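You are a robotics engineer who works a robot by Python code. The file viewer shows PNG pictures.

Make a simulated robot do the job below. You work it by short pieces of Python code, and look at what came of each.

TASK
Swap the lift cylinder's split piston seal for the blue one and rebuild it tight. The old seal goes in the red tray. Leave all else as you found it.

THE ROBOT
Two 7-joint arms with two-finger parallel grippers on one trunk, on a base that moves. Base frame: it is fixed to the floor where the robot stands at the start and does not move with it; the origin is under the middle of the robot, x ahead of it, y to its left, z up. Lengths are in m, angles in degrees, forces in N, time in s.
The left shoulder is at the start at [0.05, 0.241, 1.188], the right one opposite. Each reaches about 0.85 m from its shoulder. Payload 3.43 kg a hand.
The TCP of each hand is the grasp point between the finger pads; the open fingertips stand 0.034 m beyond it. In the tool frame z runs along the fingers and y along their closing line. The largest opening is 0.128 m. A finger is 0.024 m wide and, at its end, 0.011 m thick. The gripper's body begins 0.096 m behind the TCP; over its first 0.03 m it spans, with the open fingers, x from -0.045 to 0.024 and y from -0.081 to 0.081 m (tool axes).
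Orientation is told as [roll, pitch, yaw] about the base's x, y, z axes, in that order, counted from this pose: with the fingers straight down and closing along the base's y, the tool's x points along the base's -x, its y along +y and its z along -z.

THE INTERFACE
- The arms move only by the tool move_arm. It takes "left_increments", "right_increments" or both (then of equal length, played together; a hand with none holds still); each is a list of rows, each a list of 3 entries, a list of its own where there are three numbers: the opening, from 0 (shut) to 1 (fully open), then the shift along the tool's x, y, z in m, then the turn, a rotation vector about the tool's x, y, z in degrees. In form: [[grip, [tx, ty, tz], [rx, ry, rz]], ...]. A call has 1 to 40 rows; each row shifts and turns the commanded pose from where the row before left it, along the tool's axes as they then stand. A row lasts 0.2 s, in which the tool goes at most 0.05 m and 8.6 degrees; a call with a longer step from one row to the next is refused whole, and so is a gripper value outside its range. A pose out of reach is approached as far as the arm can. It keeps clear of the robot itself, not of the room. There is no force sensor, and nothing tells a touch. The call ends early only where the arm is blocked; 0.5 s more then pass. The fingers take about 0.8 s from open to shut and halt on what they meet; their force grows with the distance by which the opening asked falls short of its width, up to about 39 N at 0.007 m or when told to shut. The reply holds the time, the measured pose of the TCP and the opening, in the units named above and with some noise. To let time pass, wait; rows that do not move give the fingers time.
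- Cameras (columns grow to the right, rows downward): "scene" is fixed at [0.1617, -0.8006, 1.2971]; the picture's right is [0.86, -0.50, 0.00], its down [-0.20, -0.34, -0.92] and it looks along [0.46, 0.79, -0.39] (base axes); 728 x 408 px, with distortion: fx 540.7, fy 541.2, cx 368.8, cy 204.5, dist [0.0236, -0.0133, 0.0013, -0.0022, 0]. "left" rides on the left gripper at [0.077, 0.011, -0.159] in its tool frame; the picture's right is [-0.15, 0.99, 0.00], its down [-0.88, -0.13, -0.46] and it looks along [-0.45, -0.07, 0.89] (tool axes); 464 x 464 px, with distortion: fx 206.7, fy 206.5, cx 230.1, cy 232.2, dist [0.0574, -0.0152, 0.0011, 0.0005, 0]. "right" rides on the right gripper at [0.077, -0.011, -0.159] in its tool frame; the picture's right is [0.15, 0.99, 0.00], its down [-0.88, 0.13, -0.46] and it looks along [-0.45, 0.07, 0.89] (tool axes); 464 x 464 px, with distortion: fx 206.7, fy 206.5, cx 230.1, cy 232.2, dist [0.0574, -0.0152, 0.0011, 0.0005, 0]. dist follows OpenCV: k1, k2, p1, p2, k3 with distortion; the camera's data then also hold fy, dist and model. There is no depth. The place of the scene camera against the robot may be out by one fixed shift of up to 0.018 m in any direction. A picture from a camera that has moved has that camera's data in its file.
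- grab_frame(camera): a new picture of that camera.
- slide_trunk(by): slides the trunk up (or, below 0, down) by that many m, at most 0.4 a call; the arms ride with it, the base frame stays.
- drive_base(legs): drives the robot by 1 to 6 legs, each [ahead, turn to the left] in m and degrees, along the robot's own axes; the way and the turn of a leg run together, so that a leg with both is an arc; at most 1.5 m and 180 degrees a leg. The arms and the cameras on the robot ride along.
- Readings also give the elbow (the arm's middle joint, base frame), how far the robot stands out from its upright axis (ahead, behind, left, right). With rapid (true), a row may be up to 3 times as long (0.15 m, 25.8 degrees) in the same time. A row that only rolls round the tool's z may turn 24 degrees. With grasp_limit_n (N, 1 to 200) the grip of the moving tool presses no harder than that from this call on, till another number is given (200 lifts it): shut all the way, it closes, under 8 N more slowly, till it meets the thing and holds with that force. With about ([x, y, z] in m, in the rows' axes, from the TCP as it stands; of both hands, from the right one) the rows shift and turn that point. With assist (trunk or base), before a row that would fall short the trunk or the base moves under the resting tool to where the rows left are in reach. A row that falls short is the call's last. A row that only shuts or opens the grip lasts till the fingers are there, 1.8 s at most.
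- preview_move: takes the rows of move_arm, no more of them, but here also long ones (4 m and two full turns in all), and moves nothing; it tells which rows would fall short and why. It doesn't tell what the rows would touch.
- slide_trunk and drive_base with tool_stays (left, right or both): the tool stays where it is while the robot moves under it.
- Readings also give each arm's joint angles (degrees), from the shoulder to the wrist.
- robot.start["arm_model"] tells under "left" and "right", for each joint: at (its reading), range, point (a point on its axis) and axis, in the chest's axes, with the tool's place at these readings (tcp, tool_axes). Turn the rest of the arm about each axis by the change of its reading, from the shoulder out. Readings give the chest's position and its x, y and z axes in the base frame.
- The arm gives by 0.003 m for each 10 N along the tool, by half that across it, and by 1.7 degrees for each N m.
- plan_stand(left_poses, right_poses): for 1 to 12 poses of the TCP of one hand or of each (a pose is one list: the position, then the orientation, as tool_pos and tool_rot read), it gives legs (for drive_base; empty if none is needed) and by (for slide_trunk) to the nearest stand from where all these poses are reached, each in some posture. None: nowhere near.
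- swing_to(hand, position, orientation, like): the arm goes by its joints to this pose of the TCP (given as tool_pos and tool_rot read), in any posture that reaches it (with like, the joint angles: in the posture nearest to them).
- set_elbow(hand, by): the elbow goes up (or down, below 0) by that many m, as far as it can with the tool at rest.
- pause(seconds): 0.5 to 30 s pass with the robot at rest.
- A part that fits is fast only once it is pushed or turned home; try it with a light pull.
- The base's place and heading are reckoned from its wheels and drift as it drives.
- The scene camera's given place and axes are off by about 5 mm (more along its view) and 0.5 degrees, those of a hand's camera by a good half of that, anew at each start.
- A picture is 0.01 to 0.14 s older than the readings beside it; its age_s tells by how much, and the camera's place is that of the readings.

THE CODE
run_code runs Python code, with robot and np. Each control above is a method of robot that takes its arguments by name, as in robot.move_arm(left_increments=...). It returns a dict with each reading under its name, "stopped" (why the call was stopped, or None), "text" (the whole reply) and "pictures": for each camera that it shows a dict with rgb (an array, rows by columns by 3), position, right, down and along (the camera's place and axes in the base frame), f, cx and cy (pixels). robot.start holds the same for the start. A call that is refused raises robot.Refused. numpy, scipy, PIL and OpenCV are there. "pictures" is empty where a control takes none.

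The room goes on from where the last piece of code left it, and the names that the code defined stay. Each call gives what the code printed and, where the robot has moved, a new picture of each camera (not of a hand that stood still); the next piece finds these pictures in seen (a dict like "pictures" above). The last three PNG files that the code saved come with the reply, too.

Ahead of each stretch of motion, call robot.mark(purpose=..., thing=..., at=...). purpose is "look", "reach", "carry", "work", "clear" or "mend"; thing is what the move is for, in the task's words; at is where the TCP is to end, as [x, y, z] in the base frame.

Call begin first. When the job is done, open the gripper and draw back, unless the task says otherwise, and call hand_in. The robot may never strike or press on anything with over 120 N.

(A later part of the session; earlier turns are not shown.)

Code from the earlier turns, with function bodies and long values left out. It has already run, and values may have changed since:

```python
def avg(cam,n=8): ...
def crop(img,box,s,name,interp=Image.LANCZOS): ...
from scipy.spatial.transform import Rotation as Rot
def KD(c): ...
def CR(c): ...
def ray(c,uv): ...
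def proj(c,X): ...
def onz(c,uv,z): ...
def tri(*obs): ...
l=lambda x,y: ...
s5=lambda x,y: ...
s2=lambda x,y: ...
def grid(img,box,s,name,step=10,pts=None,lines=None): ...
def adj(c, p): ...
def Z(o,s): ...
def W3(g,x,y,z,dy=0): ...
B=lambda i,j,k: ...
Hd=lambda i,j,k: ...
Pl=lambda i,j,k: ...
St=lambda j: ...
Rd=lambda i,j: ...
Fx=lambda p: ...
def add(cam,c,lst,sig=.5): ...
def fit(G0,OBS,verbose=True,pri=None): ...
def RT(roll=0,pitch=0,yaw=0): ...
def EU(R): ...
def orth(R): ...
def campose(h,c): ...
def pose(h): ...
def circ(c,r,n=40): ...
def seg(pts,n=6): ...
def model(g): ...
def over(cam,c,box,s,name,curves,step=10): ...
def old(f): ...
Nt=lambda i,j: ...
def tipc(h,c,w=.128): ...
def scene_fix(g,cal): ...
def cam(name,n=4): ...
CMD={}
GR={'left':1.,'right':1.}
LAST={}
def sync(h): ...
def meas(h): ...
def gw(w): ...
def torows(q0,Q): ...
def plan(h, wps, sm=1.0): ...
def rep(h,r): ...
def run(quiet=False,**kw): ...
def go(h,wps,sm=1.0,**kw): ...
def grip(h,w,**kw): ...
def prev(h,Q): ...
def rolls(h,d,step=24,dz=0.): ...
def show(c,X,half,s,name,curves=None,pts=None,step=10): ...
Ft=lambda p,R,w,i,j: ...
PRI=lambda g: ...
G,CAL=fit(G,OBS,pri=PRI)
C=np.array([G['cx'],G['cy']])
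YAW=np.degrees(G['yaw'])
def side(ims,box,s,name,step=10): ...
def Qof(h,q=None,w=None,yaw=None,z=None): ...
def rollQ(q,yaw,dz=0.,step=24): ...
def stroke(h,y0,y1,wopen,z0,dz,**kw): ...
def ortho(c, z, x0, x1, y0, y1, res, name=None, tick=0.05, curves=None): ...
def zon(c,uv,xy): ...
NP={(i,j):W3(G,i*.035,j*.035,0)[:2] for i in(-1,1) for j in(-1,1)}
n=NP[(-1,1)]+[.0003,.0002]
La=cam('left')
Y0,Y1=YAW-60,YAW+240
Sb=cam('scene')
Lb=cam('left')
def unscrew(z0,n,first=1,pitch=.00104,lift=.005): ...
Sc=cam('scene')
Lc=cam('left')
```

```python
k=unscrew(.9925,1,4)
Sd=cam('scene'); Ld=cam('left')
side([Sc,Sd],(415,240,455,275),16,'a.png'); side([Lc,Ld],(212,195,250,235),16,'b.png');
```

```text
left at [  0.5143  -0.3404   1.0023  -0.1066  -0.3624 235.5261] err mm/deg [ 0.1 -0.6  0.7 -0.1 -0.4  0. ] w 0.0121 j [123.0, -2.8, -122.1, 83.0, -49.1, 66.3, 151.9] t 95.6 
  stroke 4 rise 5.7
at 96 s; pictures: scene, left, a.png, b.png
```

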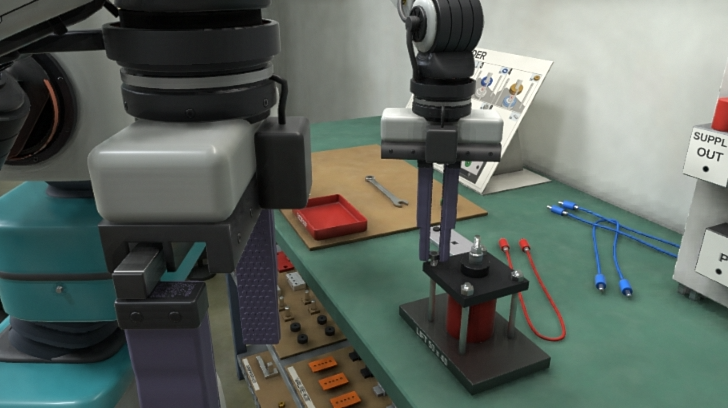

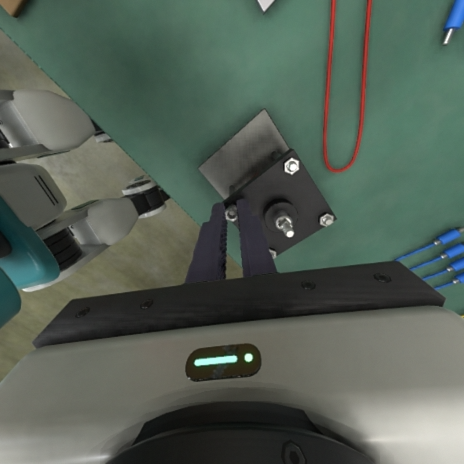

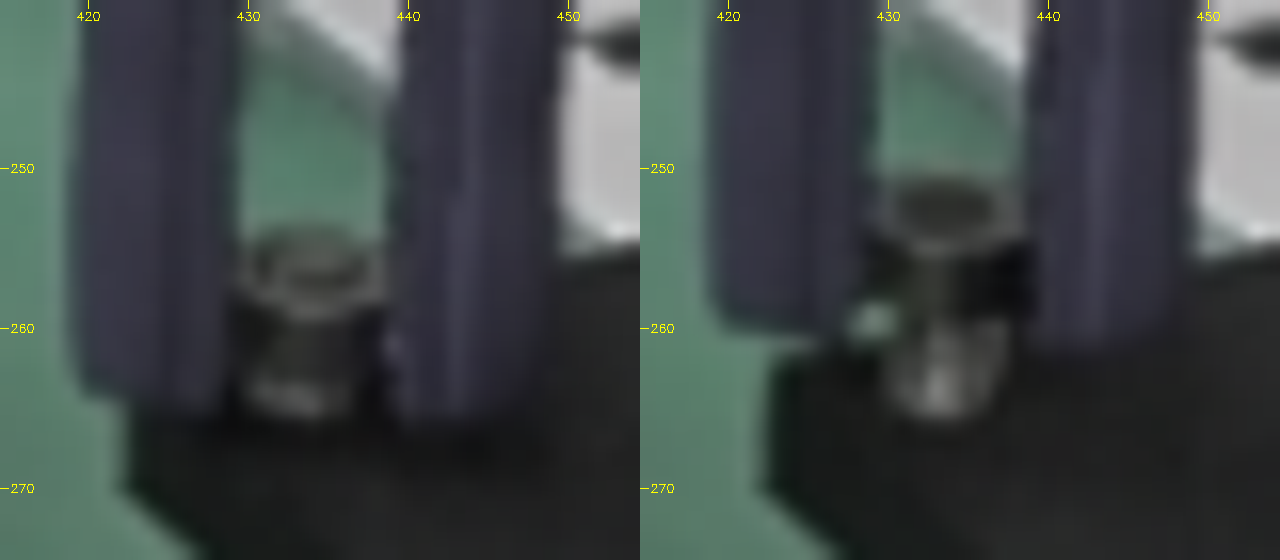

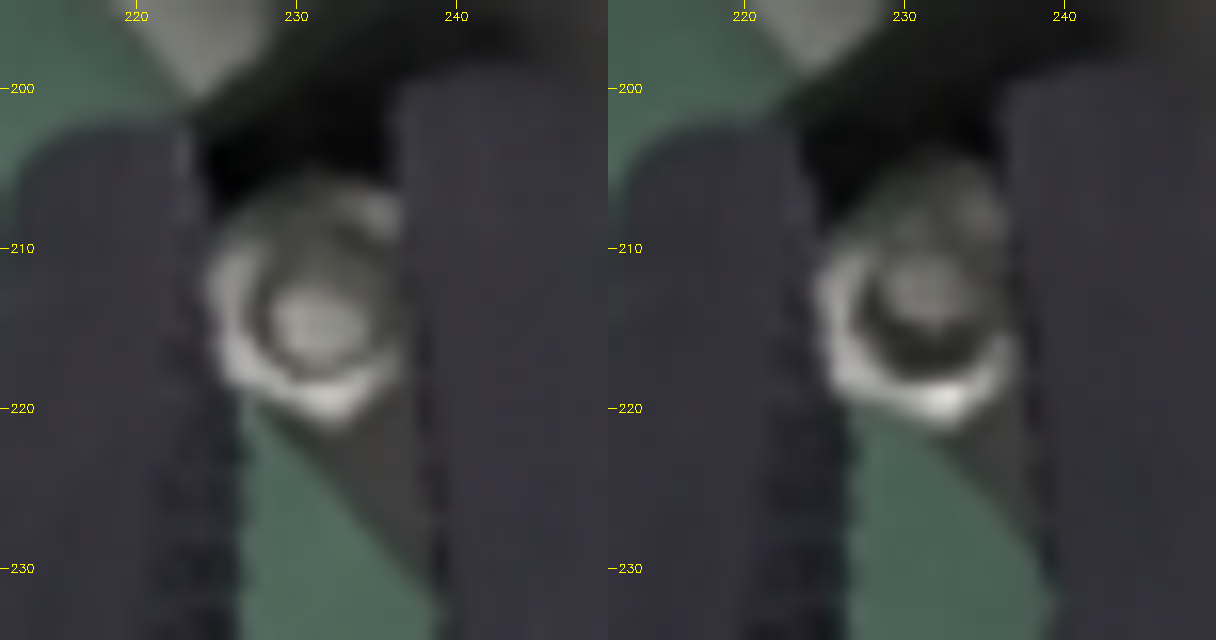

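```python
def plan(h,wps,sm=1.0):
    q=np.r_[CMD[h],GR[h]]; T=[0];Q=[q]
    vert=np.allclose(q[3:5],0) and all(len(w)<2 or w[1] is None or np.isscalar(w[1]) for w in wps)
    for w in wps:
        p,e,g,st=(list(w)+[None,None,None])[:4]; n=q.copy(); st=st or .045
        if p is not None: n[:3]=p
        if e is not None: n[3:6]=[0,0,e] if np.isscalar(e) else e
        if g is not None: n[6]=gw(g)
        es=np.linspace(q[3:6],n[3:6],11); ang=10*max(Rot.from_matrix(RT(*es[i]).T@RT(*es[i+1])).magnitude() for i in range(10))*180/np.pi
        T.append(T[-1]+max(np.linalg.norm(n[:3]-q[:3])/st,ang/(22 if vert else 8.3),abs(n[6]-q[6])/.25,.05)); Q.append(n); q=n
    T=np.array(T);Q=np.array(Q); tot=T[-1]+sm; N=int(np.ceil(tot-1e-6)); out=[]
    for t in np.linspace(0,tot,N+1)[1:]:
        ts=t-np.linspace(0,sm,11); out.append([np.interp(ts,T,Q[:,k]).mean() for k in range(7)])
    return np.array(out)
PARK={(-1,1):np.array([.475,-.24]),(1,1):np.array([.595,-.245]),(1,-1):np.array([.555,-.245]),(-1,-1):np.array([.515,-.24])}
PY=YAW+120
def park_nut(key):
    n=CMD['left'][:2].copy(); p=PARK[key]
    robot.mark(purpose='carry',thing='tie-rod nut',at=[*p,.895])
    if key[1]>0: mid=[([n[0]*.7+p[0]*.3,-.30,1.025],YAW+200,None,.04)]
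    else: mid=[([n[0]+.012*key[0],-.385,1.048],YAW+215,None,.03),([n[0]+.012*key[0],-.32,1.048],YAW+190,None,.045)]
    go('left',[([*n,1.013],None,None,.008),([*n,1.024],None,None,.015)]+mid+[([*p,.975],YAW+150,None,.045),([*p,.915],PY,None,.035),([*p,.8955],PY,None,.01)])
try: park_nut((-1,1))
except robot.Refused as e: print('REFUSED',e)
Sd=cam('scene'); Ld=cam('left')
show(Sd,[*PARK[(-1,1)],.865],25,16,'a.png'); grid(Ld['rgb'],(212,195,250,235),16,'b.png');
```

```text
REFUSED row 4 steps farther than a row can; nothing moved
a.png box (340, 273, 390, 323) s 16
at 96 s; pictures: scene, a.png, b.png
```

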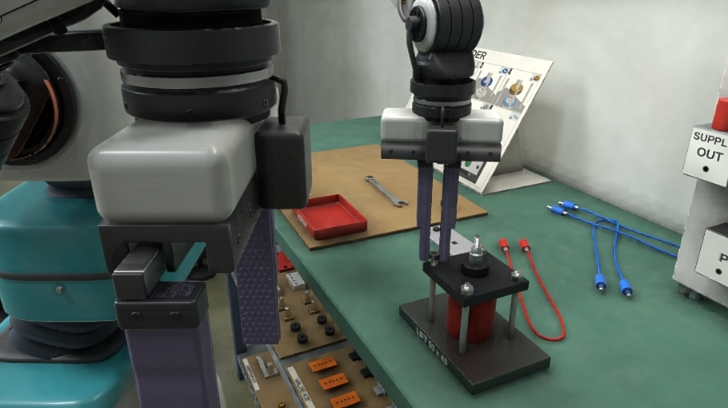

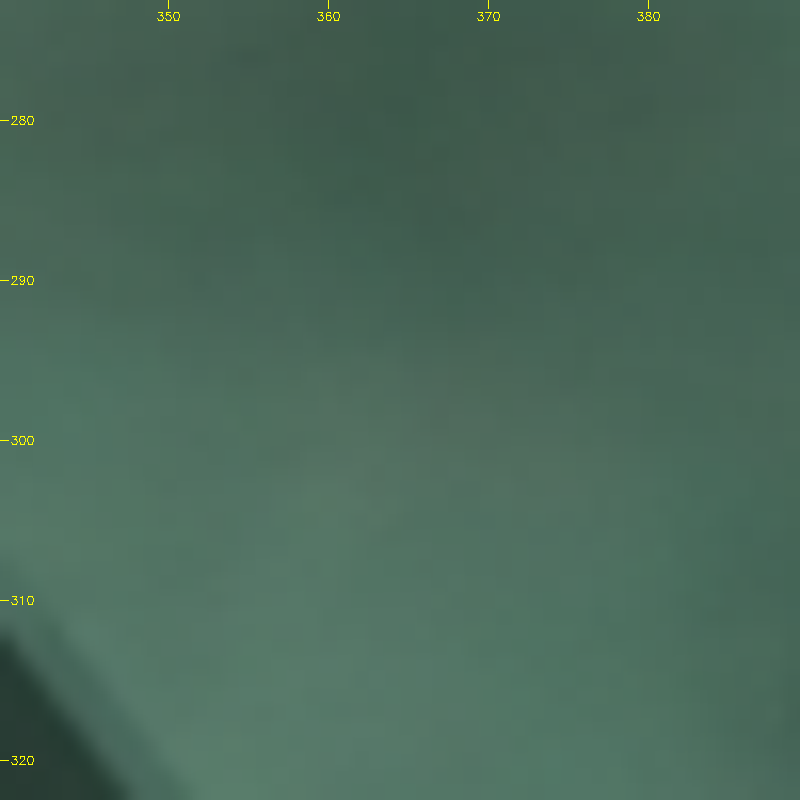

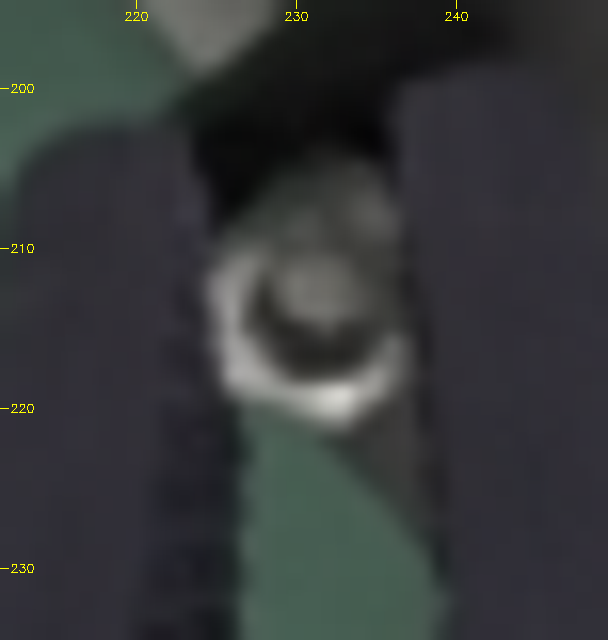

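```python
def plan(h,wps,sm=1.0,q0=None):
    q=np.r_[CMD[h],GR[h]] if q0 is None else np.array(q0); T=[0];Q=[q]
    for w in wps:
        p,e,g,st=(list(w)+[None,None,None])[:4]; n=q.copy(); st=st or .045
        if p is not None: n[:3]=p
        if e is not None: n[3:6]=[0,0,e] if np.isscalar(e) else e
        if g is not None: n[6]=gw(g)
        es=np.linspace(q[3:6],n[3:6],11); ang=10*max(Rot.from_matrix(RT(*es[i]).T@RT(*es[i+1])).magnitude() for i in range(10))*180/np.pi
        T.append(T[-1]+max(np.linalg.norm(n[:3]-q[:3])/st,ang/8.4,abs(n[6]-q[6])/.25,.05)); Q.append(n); q=n
    T=np.array(T);Q=np.array(Q); tot=T[-1]+sm; N=int(np.ceil(tot-1e-6)); out=[]
    for t in np.linspace(0,tot,N+1)[1:]:
        ts=t-np.linspace(0,sm,11); out.append([np.interp(ts,T,Q[:,k]).mean() for k in range(7)])
    return np.array(out)
PY=YAW+180
def park_nut(key):
    n=CMD['left'][:2].copy(); p=PARK[key]
    robot.mark(purpose='carry',thing='tie-rod nut',at=[*p,.895])
    if key[1]>0: mid=[([n[0]*.7+p[0]*.3,-.30,1.025],YAW+225,None,.04)]
    else: mid=[([n[0]+.012*key[0],-.395,1.048],YAW+232,None,.03),([n[0]+.012*key[0],-.32,1.048],YAW+218,None,.045)]
    go('left',[([*n,1.013],None,None,.008),([*n,1.024],None,None,.015)]+mid+[([*p,.975],YAW+200,None,.045),([*p,.915],PY,None,.035),([*p,.8955],PY,None,.01)])
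park_nut((-1,1))
Sd=cam('scene'); Ld=cam('left')
show(Sd,[*PARK[(-1,1)],.865],25,16,'a.png'); grid(Ld['rgb'],(212,195,250,235),16,'b.png');
```

```text
left at [  0.4739  -0.2407   0.8961  -0.1682  -0.4034 175.4214] err mm/deg [-1.1 -0.7  0.6 -0.2 -0.4 -0.1] w 0.0121 j [114.6, 7.8, -125.1, 110.9, -73.9, 53.7, 114.7] t 98.7 
a.png box (340, 273, 390, 323) s 16
at 99 s; pictures: scene, left, a.png, b.png
```

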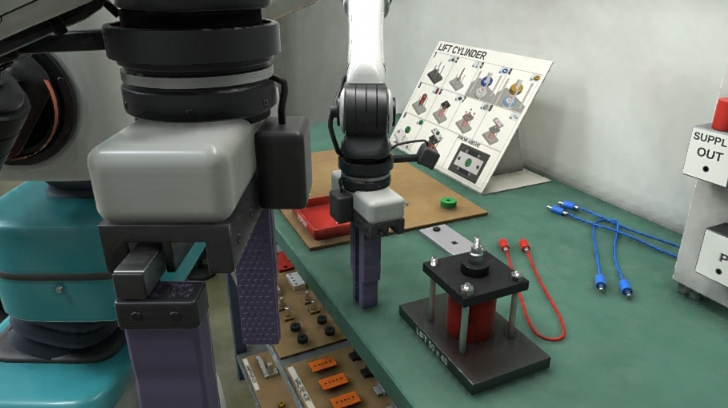

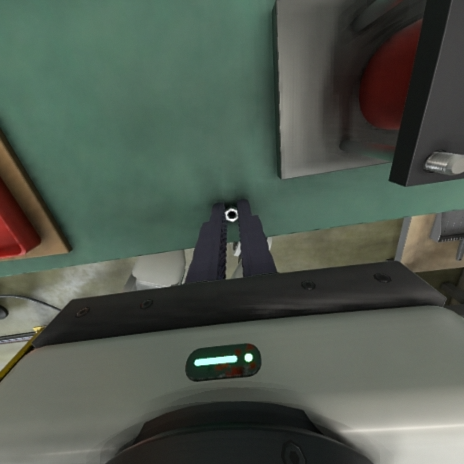

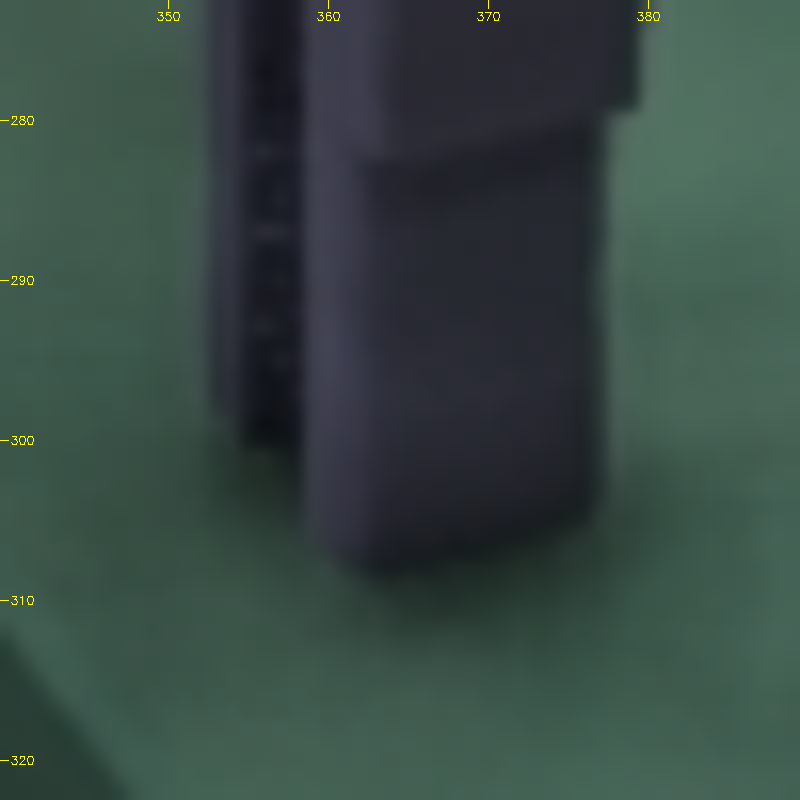

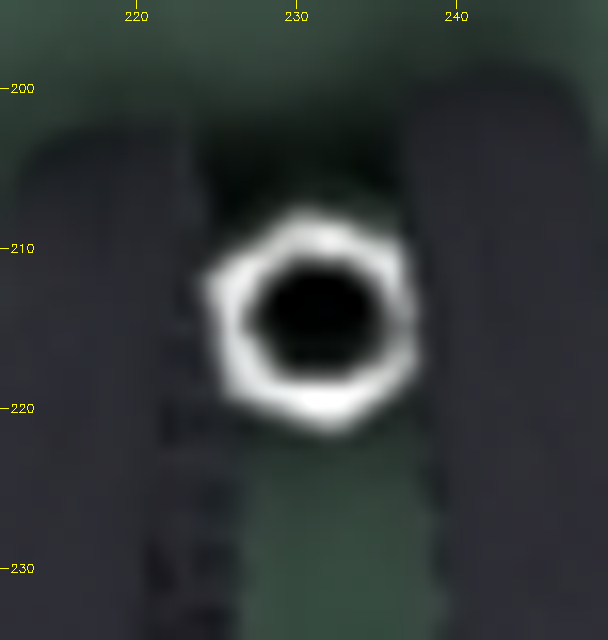

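```python
INHAND={}
def release_nut(key):
    p=PARK[key]; q=Qof('left',z=.8945); run(left=np.array([q,Qof('left',q,w=.022)]))
    INHAND[key]=cam('left')
def to_nut(key):
    n=NP[key]+[.0003,0]; p=CMD['left'][:2].copy(); y=CMD['left'][5]
    robot.mark(purpose='reach',thing='tie-rod nut',at=[*n,.993])
    zt=1.02 if key[1]>0 else 1.048
    w=[([*p,.915],None,None,.02),([p[0],p[1]-.01,.985],y-25,None,.04),([n[0]+.01*key[0],-.30,zt+.005],y-55,None,.04)]
    if key[1]<0: w+=[([n[0]+.01*key[0],-.39,zt],y-80,None,.04)]
    w+=[([*n,1.018],y-(80 if key[1]>0 else 100),.021,.03)]
    Q=list(plan('left',w)); Q+=rollQ(Q[-1],Y0+16); Q+=list(plan('left',[([*n,1.004],Y0,None,.012),([*n,.9928],Y0,None,.012)],sm=.6,q0=Q[-1]))
    run(left=np.array(Q))
def off_nut(key):
    w=grip('left',0); assert .0112<w<.0130,w
    robot.mark(purpose='work',thing='tie-rod nut',at=[*CMD['left'][:2],1.002])
    run(left=np.array(rollQ(Qof('left'),Y1,.001)))
    for k in(1,2,3): stroke('left',Y0,Y1,.021,.9925+k*.00104,.001,quiet=True)
    return unscrew(.9925,2,4)
release_nut((-1,1)); to_nut((1,1))
Ld=cam('left'); Sd=cam('scene')
side([INHAND[(-1,1)],Ld],(206,190,256,240),14,'a.png'); show(Sd,[*PARK[(-1,1)],.865],25,12,'b.png')
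```

```text
left at [  0.4748  -0.2413   0.8938  -0.1409  -0.4721 175.5054] err mm/deg [-0.2 -1.3 -0.7 -0.1 -0.5  0. ] w 0.0223 j [114.4, 7.8, -125.1, 110.6, -74.0, 53.7, 114.6] t 99.5 
left at [  0.5831  -0.3468   0.9928  -0.2818  -0.1341 -64.7115] err mm/deg [-0.9 -1.3  0.  -0.3 -0.1 -0.2] w 0.021 j [99.0, 5.1, -95.5, 71.0, -79.8, 88.3, -150.1] t 104.2 
b.png box (340, 273, 390, 323) s 12
at 104 s; pictures: scene, left, a.png, b.png
```

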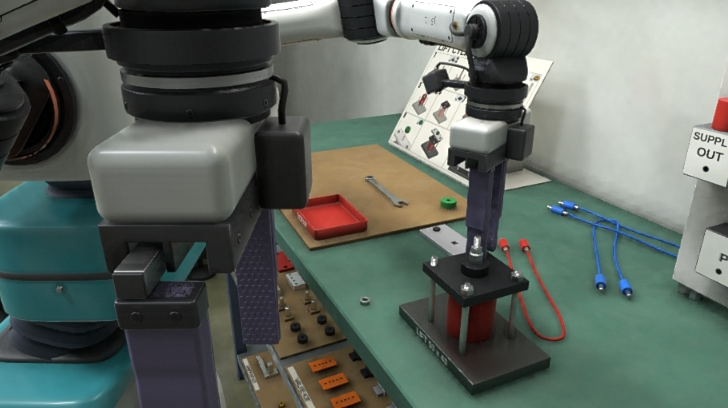

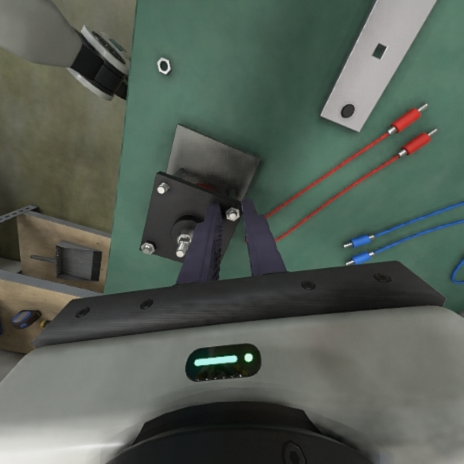

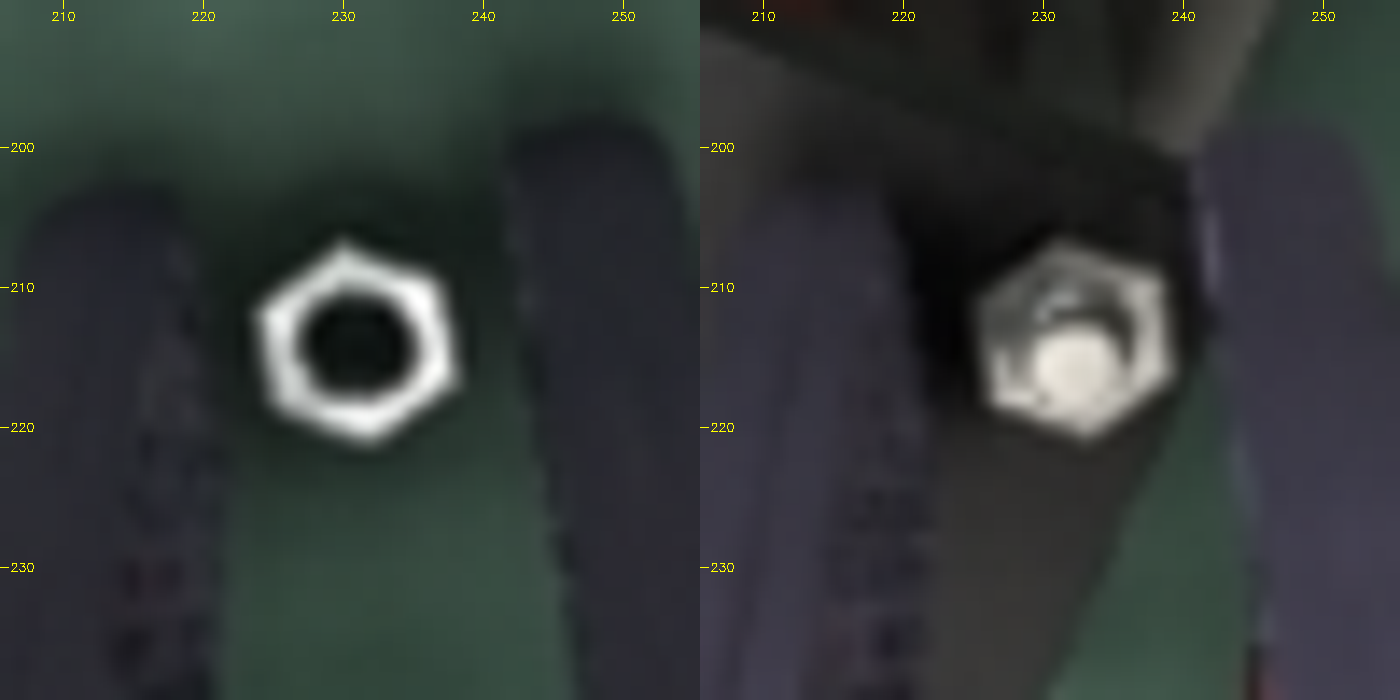

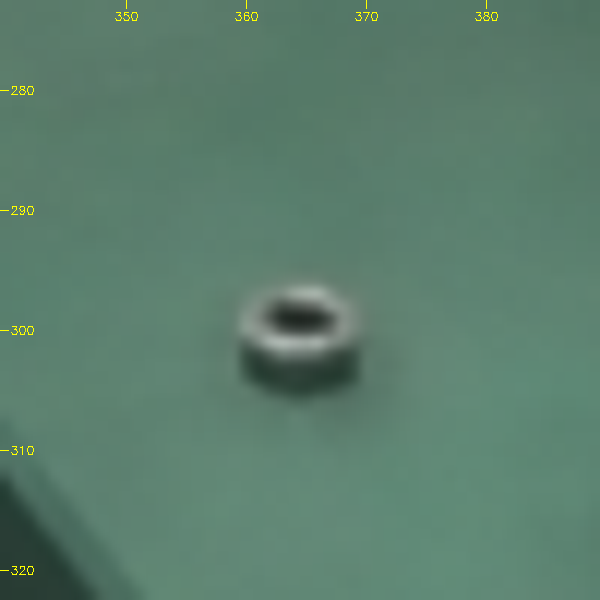

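```python
k=off_nut((1,1)); print('free at',k)
if k is not None: park_nut((1,1))
Ld=cam('left'); grid(Ld['rgb'],(206,190,256,240),12,'a.png');
```

```text
left at [  0.5841  -0.3463   0.9941  -0.2136  -0.1917 -64.7007] err mm/deg [ 0.1 -0.9  1.3 -0.2 -0.2 -0.2] w 0.012 j [99.1, 5.1, -95.6, 71.0, -79.9, 88.3, -150.0] t 105.0 
left at [  0.5846  -0.346    0.9945  -0.1555  -0.2415 235.4301] err mm/deg [ 0.7 -0.6  0.7 -0.2 -0.2 -0.1] w 0.012 j [115.0, -0.4, -121.0, 70.5, -54.1, 72.4, 142.9] t 108.1 
left at [  0.5841  -0.3475   1.005    0.0304  -0.4217 235.5542] err mm/deg [ 0.1 -2.1  3.3  0.  -0.4  0.1] w 0.012 j [114.8, 0.6, -118.4, 70.4, -55.8, 74.5, 143.5] t 136.8 
  stroke 4 rise 8.3
free at 4
left at [  0.5944  -0.2454   0.8967   0.071   -0.1063 175.4181] err mm/deg [-0.6 -0.4  1.2  0.1 -0.1 -0.1] w 0.012 j [106.3, 18.0, -121.4, 93.9, -74.5, 63.7, 92.6] t 139.7
at 140 s; pictures: scene, left, a.png
```

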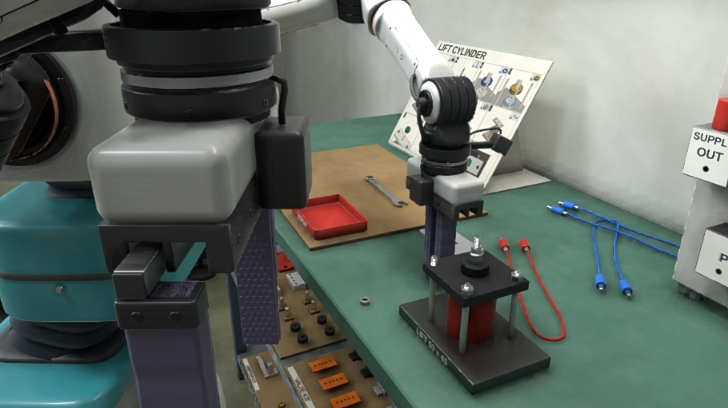

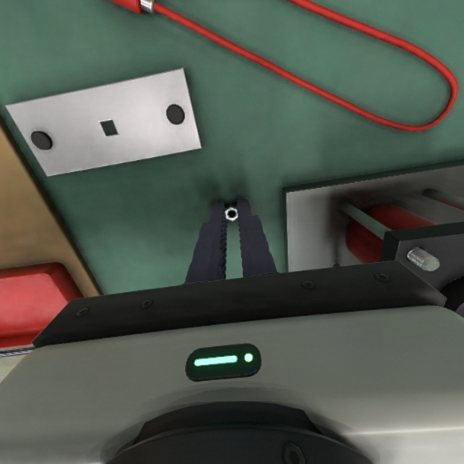

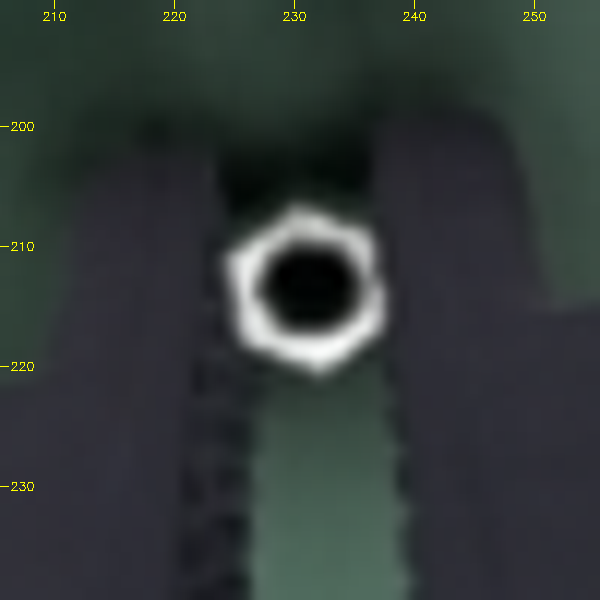

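```python
release_nut((1,1))
n=NP[(1,-1)]
prev('left',np.array([[*n,1.05,0,0,90,.2],[*n,1.0,0,0,Y0,.2],[*n,1.0,0,0,90,.2],[*n,1.0,0,0,Y1,.2]]))
to_nut((1,-1))
Ld=cam('left'); side([INHAND[(1,1)],Ld],(206,190,256,240),14,'a.png')
```

```text
left at [  0.5951  -0.2454   0.8976   0.0127  -0.0956 175.4064] err mm/deg [ 0.1 -0.4  3.1  0.  -0.1 -0.1] w 0.022 j [106.2, 18.0, -121.4, 93.9, -74.6, 63.6, 92.7] t 140.6 
every row is in reach
left at [  0.5779  -0.4155   0.9945  -0.3778   0.0828 -64.7817] err mm/deg [-0.6 -0.2  1.7 -0.4  0.1 -0.3] w 0.022 j [97.3, -11.7, -95.2, 44.9, -79.9, 90.4, -159.2] t 145.8
at 146 s; pictures: scene, left, a.png
```

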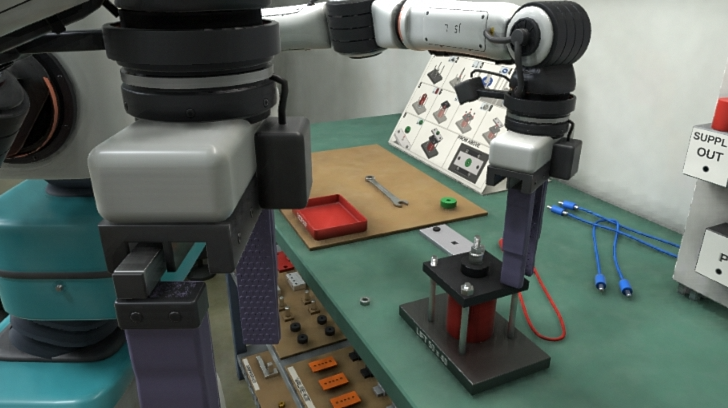

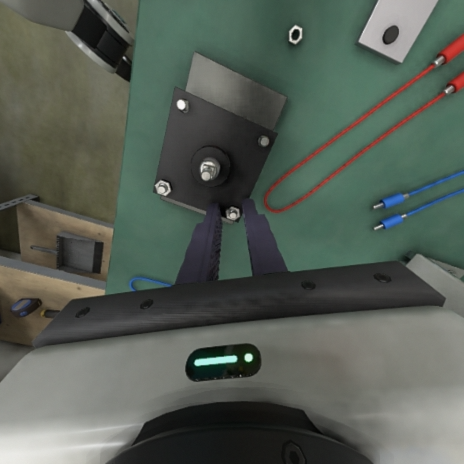

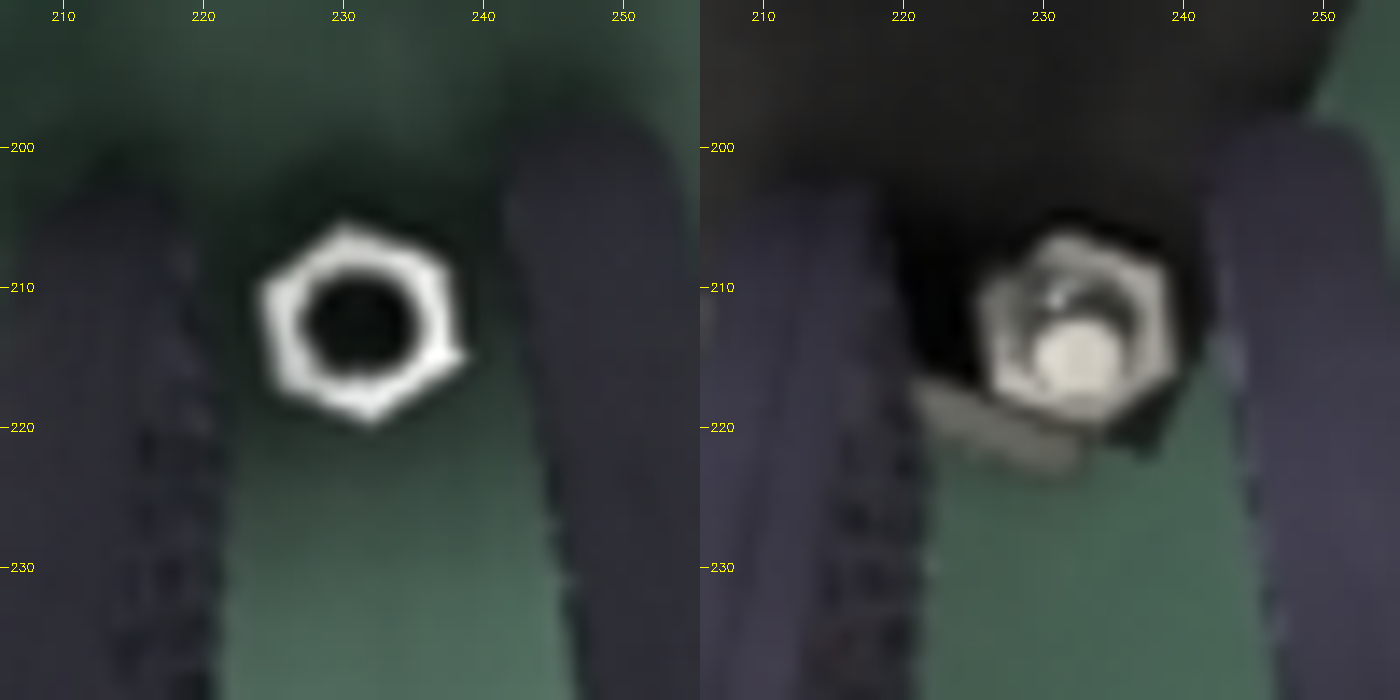

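```python
CMD['left']+=[-.0004,-.0004,.0018,0,0,0]
n=NP[(1,-1)]+[.0004,0]
q=Qof('left',z=.9928); q[:2]=n; run(left=np.array([q]),quiet=True)
k=off_nut((1,-1)); print('free at',k)
if k is not None: park_nut((1,-1))
Ld=cam('left'); grid(Ld['rgb'],(206,190,256,240),12,'a.png');
```

```text
left at [  0.5797  -0.4161   0.9928  -0.3748   0.0354 -64.6797] err mm/deg [ 1.1 -0.9  0.  -0.4  0.  -0.2] w 0.012 j [97.2, -11.6, -95.3, 44.8, -79.9, 90.3, -159.3] t 147.1 
left at [  0.5794  -0.4158   0.9943  -0.202   -0.3788 235.6869] err mm/deg [ 0.8 -0.6  0.5 -0.2 -0.4  0.2] w 0.012 j [105.7, -13.5, -114.2, 45.2, -58.9, 82.1, 138.2] t 150.3 
left at [  0.5779  -0.416    1.0027  -0.0764  -0.3861 235.173 ] err mm/deg [-0.7 -0.8  1.1 -0.1 -0.4 -0.3] w 0.012 j [106.8, -13.6, -113.9, 44.9, -58.4, 82.9, 137.6] t 180.5 
  stroke 4 rise 6.1
free at 4
left at [  0.5552  -0.2461   0.8976  -0.0973  -0.4353 175.4784] err mm/deg [ 0.2 -1.1  2.1 -0.1 -0.4 -0. ] w 0.012 j [104.2, 18.2, -116.9, 99.8, -79.1, 66.1, 100.8] t 183.6
at 184 s; pictures: scene, left, a.png
```

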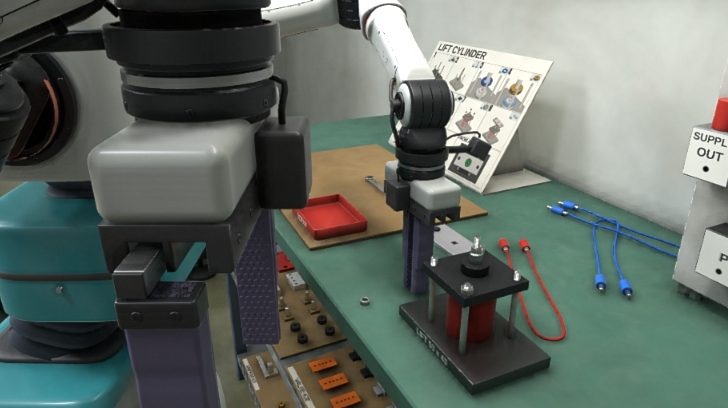

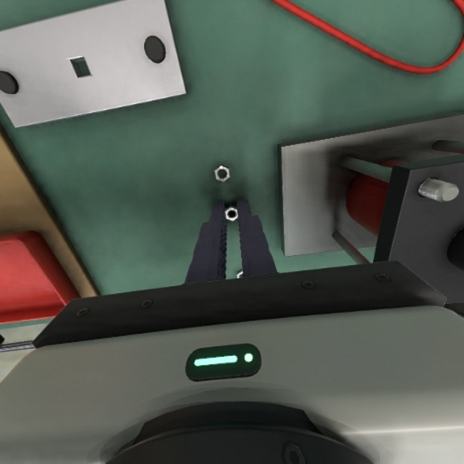

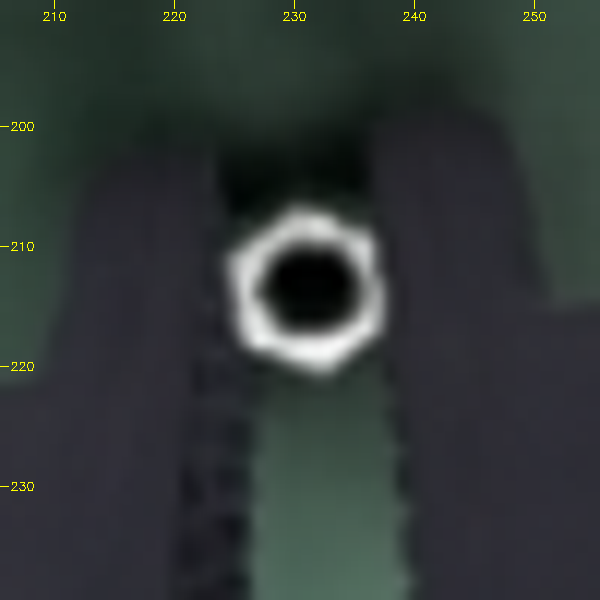

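```python
def torows(q0,Q,ret=False):
    rows=[]; p,R=np.array(q0[:3]),RT(*q0[3:6])
    for q in Q:
        R2=RT(*q[3:6]); t=np.round(R.T@(q[:3]-p),4); rv=np.round(Rot.from_matrix(R.T@R2).as_rotvec(degrees=True),1)
        rows.append([round(float(np.clip(q[6],0,1)),3),[float(v)+0. for v in t],[float(v)+0. for v in rv]]); p=p+R@t; R=R@Rot.from_rotvec(rv,degrees=True).as_matrix()
    e=EU(R); e=np.round(e+360*np.round((Q[-1][3:6]-e)/360),9)
    return (rows,np.r_[p,e]) if ret else rows
def run(quiet=False,**kw):
    Qs={h:kw.pop(h) for h in('left','right') if h in kw}; N=max(len(Q) for Q in Qs.values())
    Qs={h:np.vstack([Q]+[Q[-1:]]*(N-len(Q))) for h,Q in Qs.items()}
    for i in range(0,N,40):
        rr={h:torows(CMD[h],Q[i:i+40],True) for h,Q in Qs.items()}
        r=robot.move_arm(**{h+'_increments':v[0] for h,v in rr.items()},**kw); LAST['r']=r
        for h,Q in Qs.items(): CMD[h]=rr[h][1]; GR[h]=Q[i:i+40][-1][6]
        if r['stopped']:
            print(r['text'])
            for h in Qs: rep(h,r)
            raise RuntimeError('stopped: '+str(r['stopped']))
    if not quiet:
        for h in Qs: rep(h,r)
    return r
CMD['left']+=[0,-.0006,.0014,0,0,0]
release_nut((1,-1)); to_nut((-1,-1))
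Ld=cam('left'); side([INHAND[(1,-1)],Ld],(206,190,256,240),14,'a.png')
```

```text
left at [  0.5556  -0.2458   0.8957  -0.1105  -0.4776 175.4244] err mm/deg [ 0.6 -0.2  1.2 -0.1 -0.5 -0.1] w 0.0221 j [104.0, 18.1, -117.0, 99.8, -79.3, 65.9, 100.9] t 184.5 
left at [  0.5082  -0.4091   0.9937  -0.3508   0.015  -64.6843] err mm/deg [-0.5  0.7  0.9 -0.4  0.  -0.2] w 0.0221 j [96.6, -9.4, -91.4, 61.8, -82.7, 90.6, -144.0] t 189.6
at 190 s; pictures: scene, left, a.png
```

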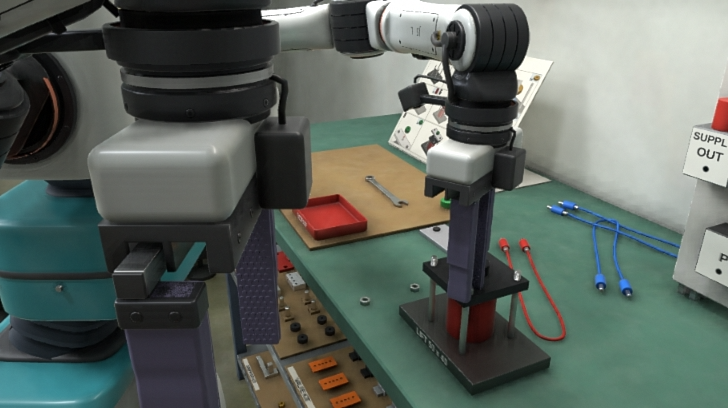

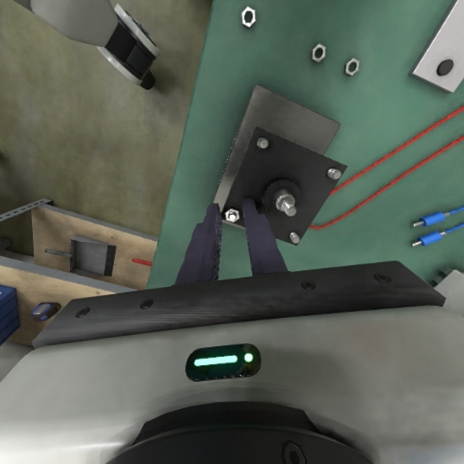

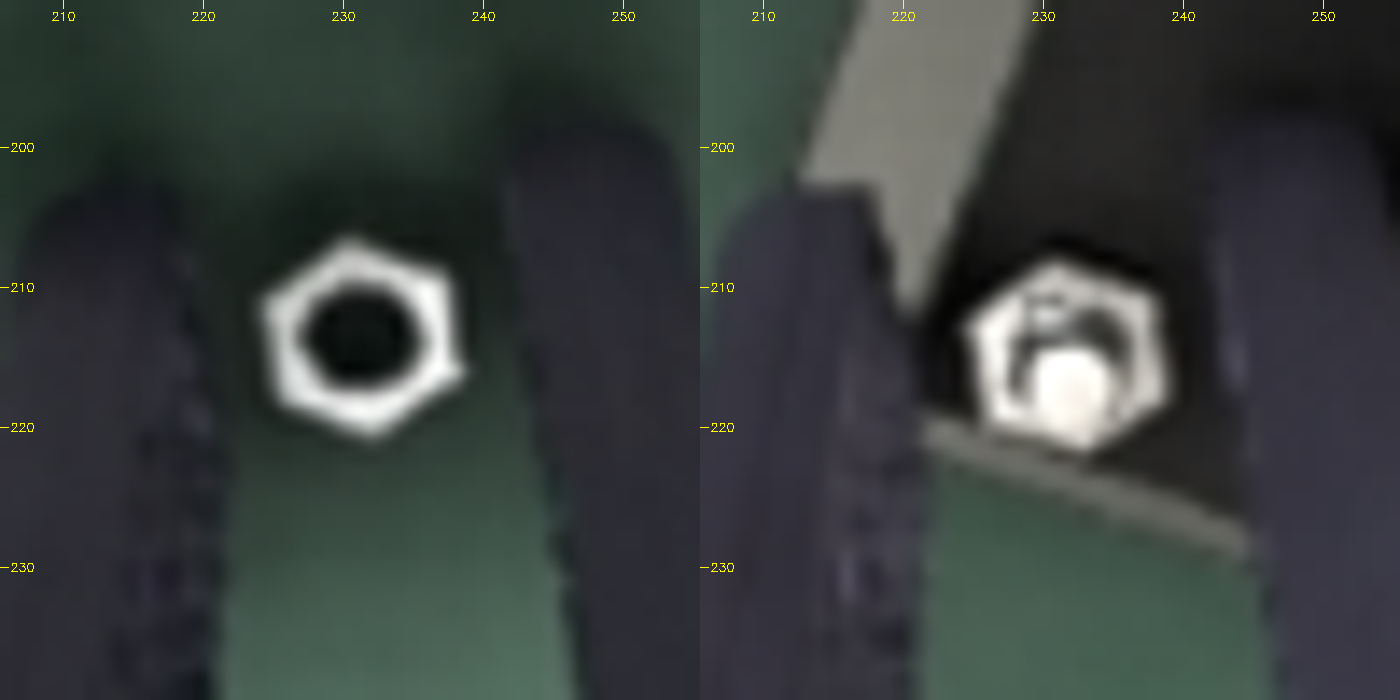

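```python
k=off_nut((-1,-1)); print('free at',k)
if k is not None: park_nut((-1,-1))
Ld=cam('left'); grid(Ld['rgb'],(206,190,256,240),12,'a.png');
```

```text
left at [  0.5084  -0.4089   0.9938  -0.3656  -0.0089 -64.6535] err mm/deg [-0.2  0.8  1.  -0.4 -0.  -0.1] w 0.0121 j [96.7, -9.4, -91.4, 61.9, -82.7, 90.6, -144.0] t 190.4 
left at [  0.5104  -0.4086   0.9947  -0.0191  -0.3234 235.5492] err mm/deg [ 1.8  1.1  0.9 -0.  -0.3  0.1] w 0.0121 j [109.4, -11.8, -110.5, 61.7, -61.0, 78.7, 152.0] t 193.7 
left at [  0.5097  -0.4109   1.0021  -0.3905  -0.228  235.6514] err mm/deg [ 1.  -1.2  0.4 -0.4 -0.2  0.2] w 0.0121 j [108.7, -11.7, -108.7, 60.7, -62.2, 80.5, 151.9] t 222.8 
  stroke 4 rise 5.4
free at 4
left at [  0.5136  -0.2405   0.8974   0.0528  -0.0545 175.355 ] err mm/deg [-1.4 -0.5  1.9  0.1 -0.1 -0.1] w 0.0121 j [101.9, 17.9, -113.5, 106.7, -84.2, 67.9, 110.1] t 225.8
at 226 s; pictures: scene, left, a.png
```

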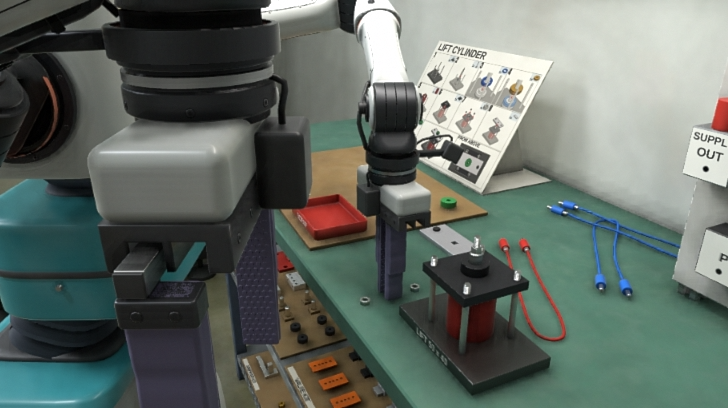

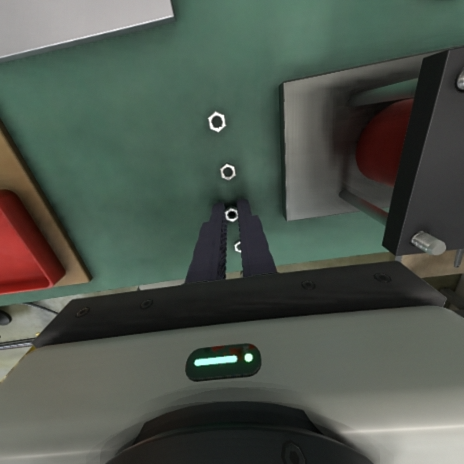

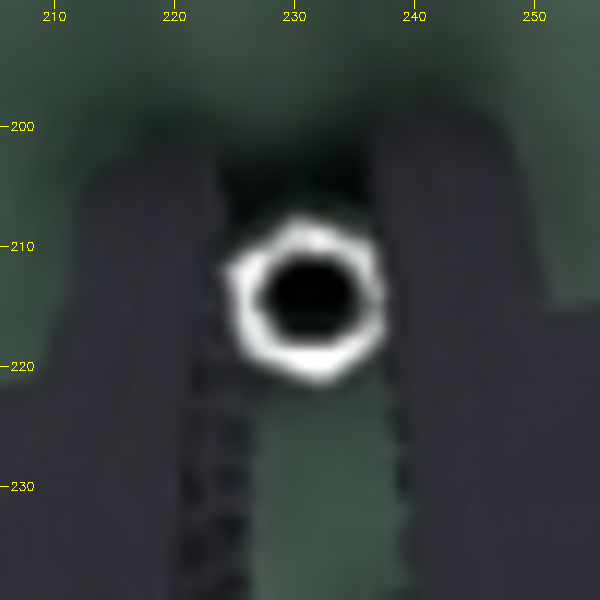

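```python
CMD['left']+=[0,0,.001,0,0,0]
release_nut((-1,-1))
p=PARK[(-1,-1)]; YH=YAW+180
robot.mark(purpose='reach',thing='cylinder head',at=[*C,.9815])
go('left',[([*p,.92],None,None,.02),([p[0],p[1]-.005,1.0],None,.07,.04),([.535,-.30,1.052],None,.106,.04),([*C,1.052],YH,.106,.035),([*C,1.02],YH,.106,.025),([*C,.9818],YH,.104,.018)])
Lh=cam('left'); Sh=cam('scene')
show(Lh,[*C,.957],80,6,'a.png',model(G)[:2]); show(Sh,[*C,.95],80,6,'b.png')
```

```text
left at [  0.5149  -0.2392   0.8934  -0.0085  -0.0973 175.3738] err mm/deg [-0.2  0.9 -1.1 -0.  -0.1 -0.1] w 0.022 j [101.6, 17.8, -113.8, 106.6, -84.5, 67.7, 110.2] t 226.6 
left at [  0.5449  -0.3782   0.9816   0.1963  -0.3855 175.3733] err mm/deg [-1.1 -0.6 -0.2  0.2 -0.4 -0.1] w 0.105 j [103.8, -2.9, -104.9, 67.8, -70.9, 81.0, 92.1] t 229.4 
a.png box (150, 134, 310, 294) s 6
b.png box (393, 196, 553, 356) s 6
at 229 s; pictures: scene, left, a.png, b.png
```

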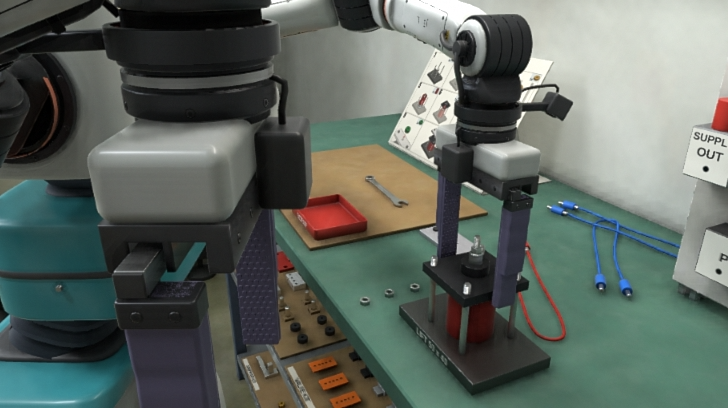

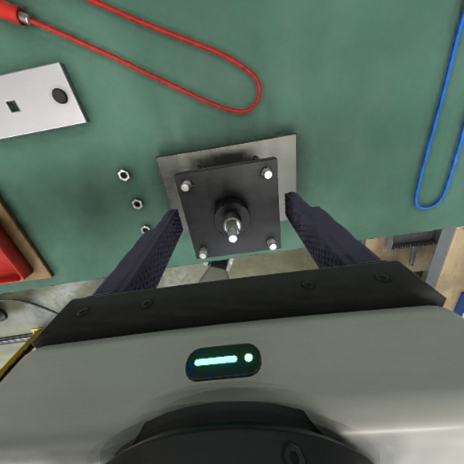

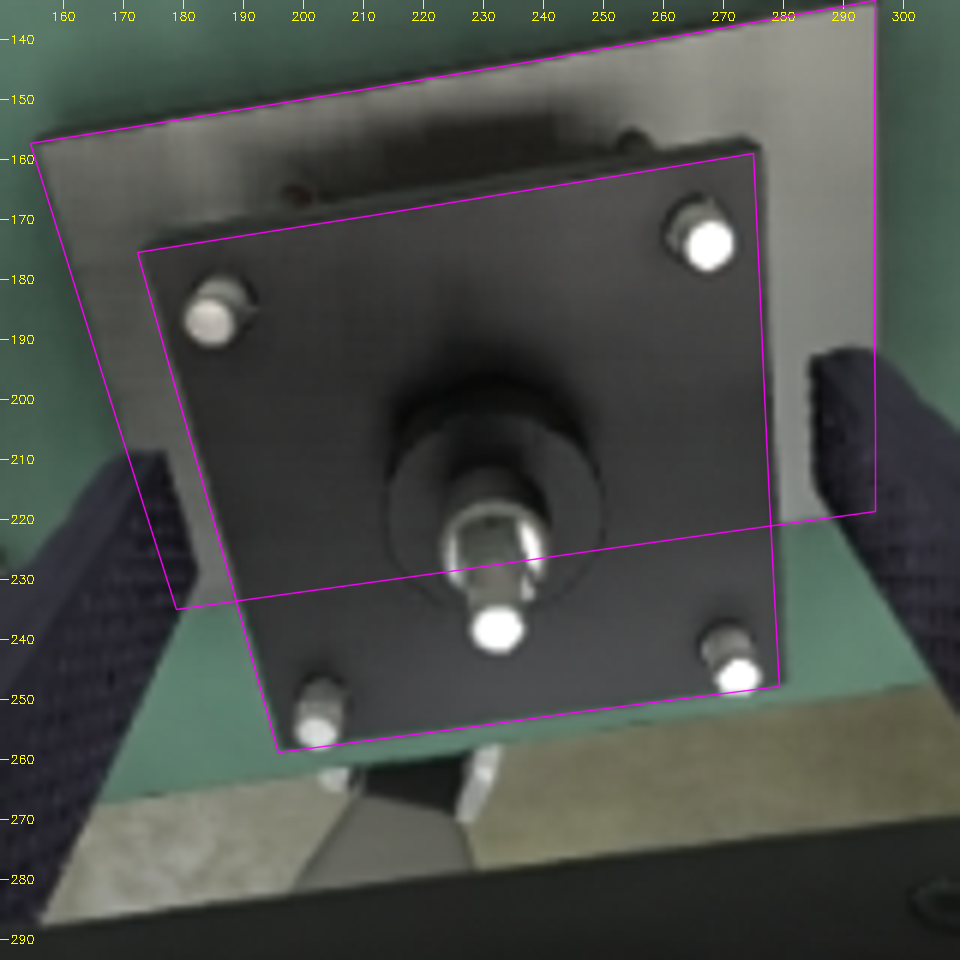

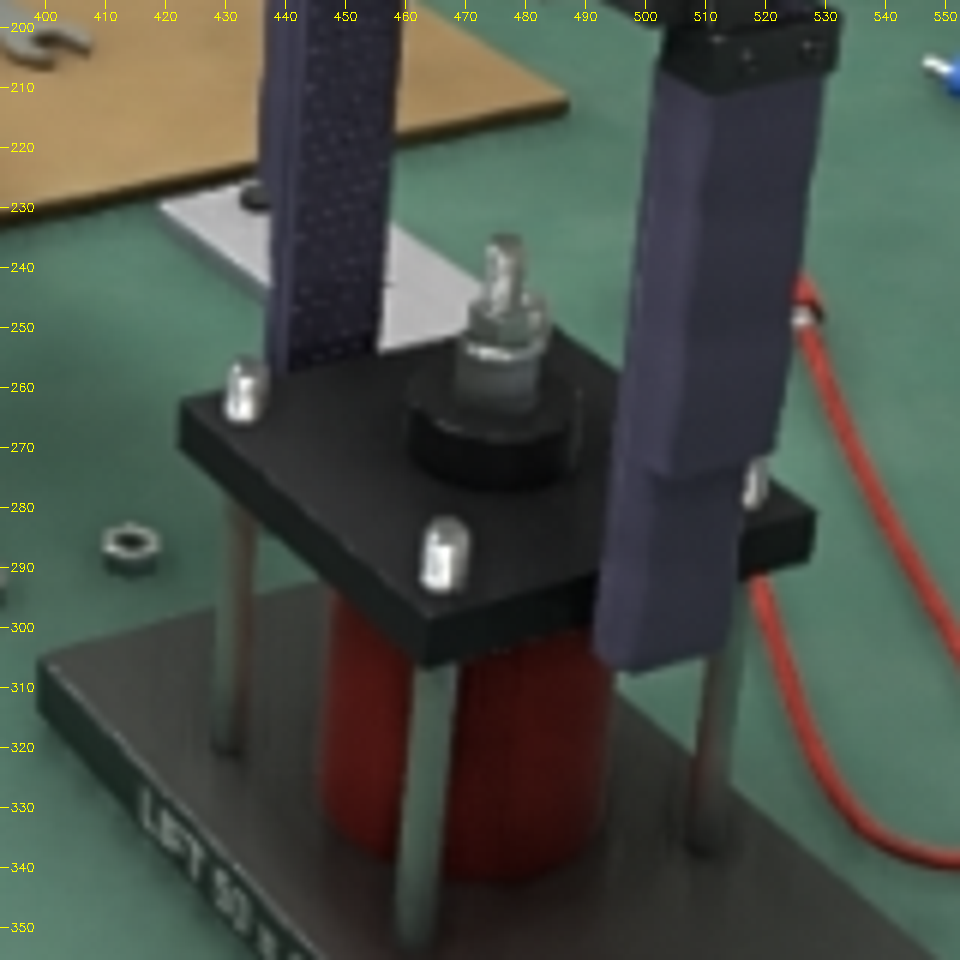

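```python
grip('left',0)
Lh0=cam('left'); Sh0=cam('scene'); HG=CMD['left'].copy(); HGm=meas('left')
HP=np.array([.585,-.14])
robot.mark(purpose='carry',thing='cylinder head',at=[*HP,.9])
go('left',[([*C,.994],None,None,.005)],sm=.5)
Lh=cam('left'); Sh=cam('scene')
side([Sh0,Sh],(410,215,540,350),6,'a.png'); side([Lh0,Lh],(165,150,295,270),6,'b.png')
```

```text
left at [  0.5451  -0.3781   0.982    0.2112  -0.3716 175.3779] err mm/deg [-1.  -0.5  0.2  0.2 -0.4 -0.1] w 0.0895 j [103.8, -2.9, -104.9, 67.8, -70.9, 81.1, 92.1] t 230.6 
left at [  0.5464  -0.3779   0.9914   0.2789  -0.3455 175.379 ] err mm/deg [ 0.4 -0.3 -2.6  0.3 -0.3 -0.1] w 0.0895 j [104.7, -2.9, -104.2, 67.3, -70.3, 82.2, 91.7] t 231.5
at 232 s; pictures: scene, left, a.png, b.png
```

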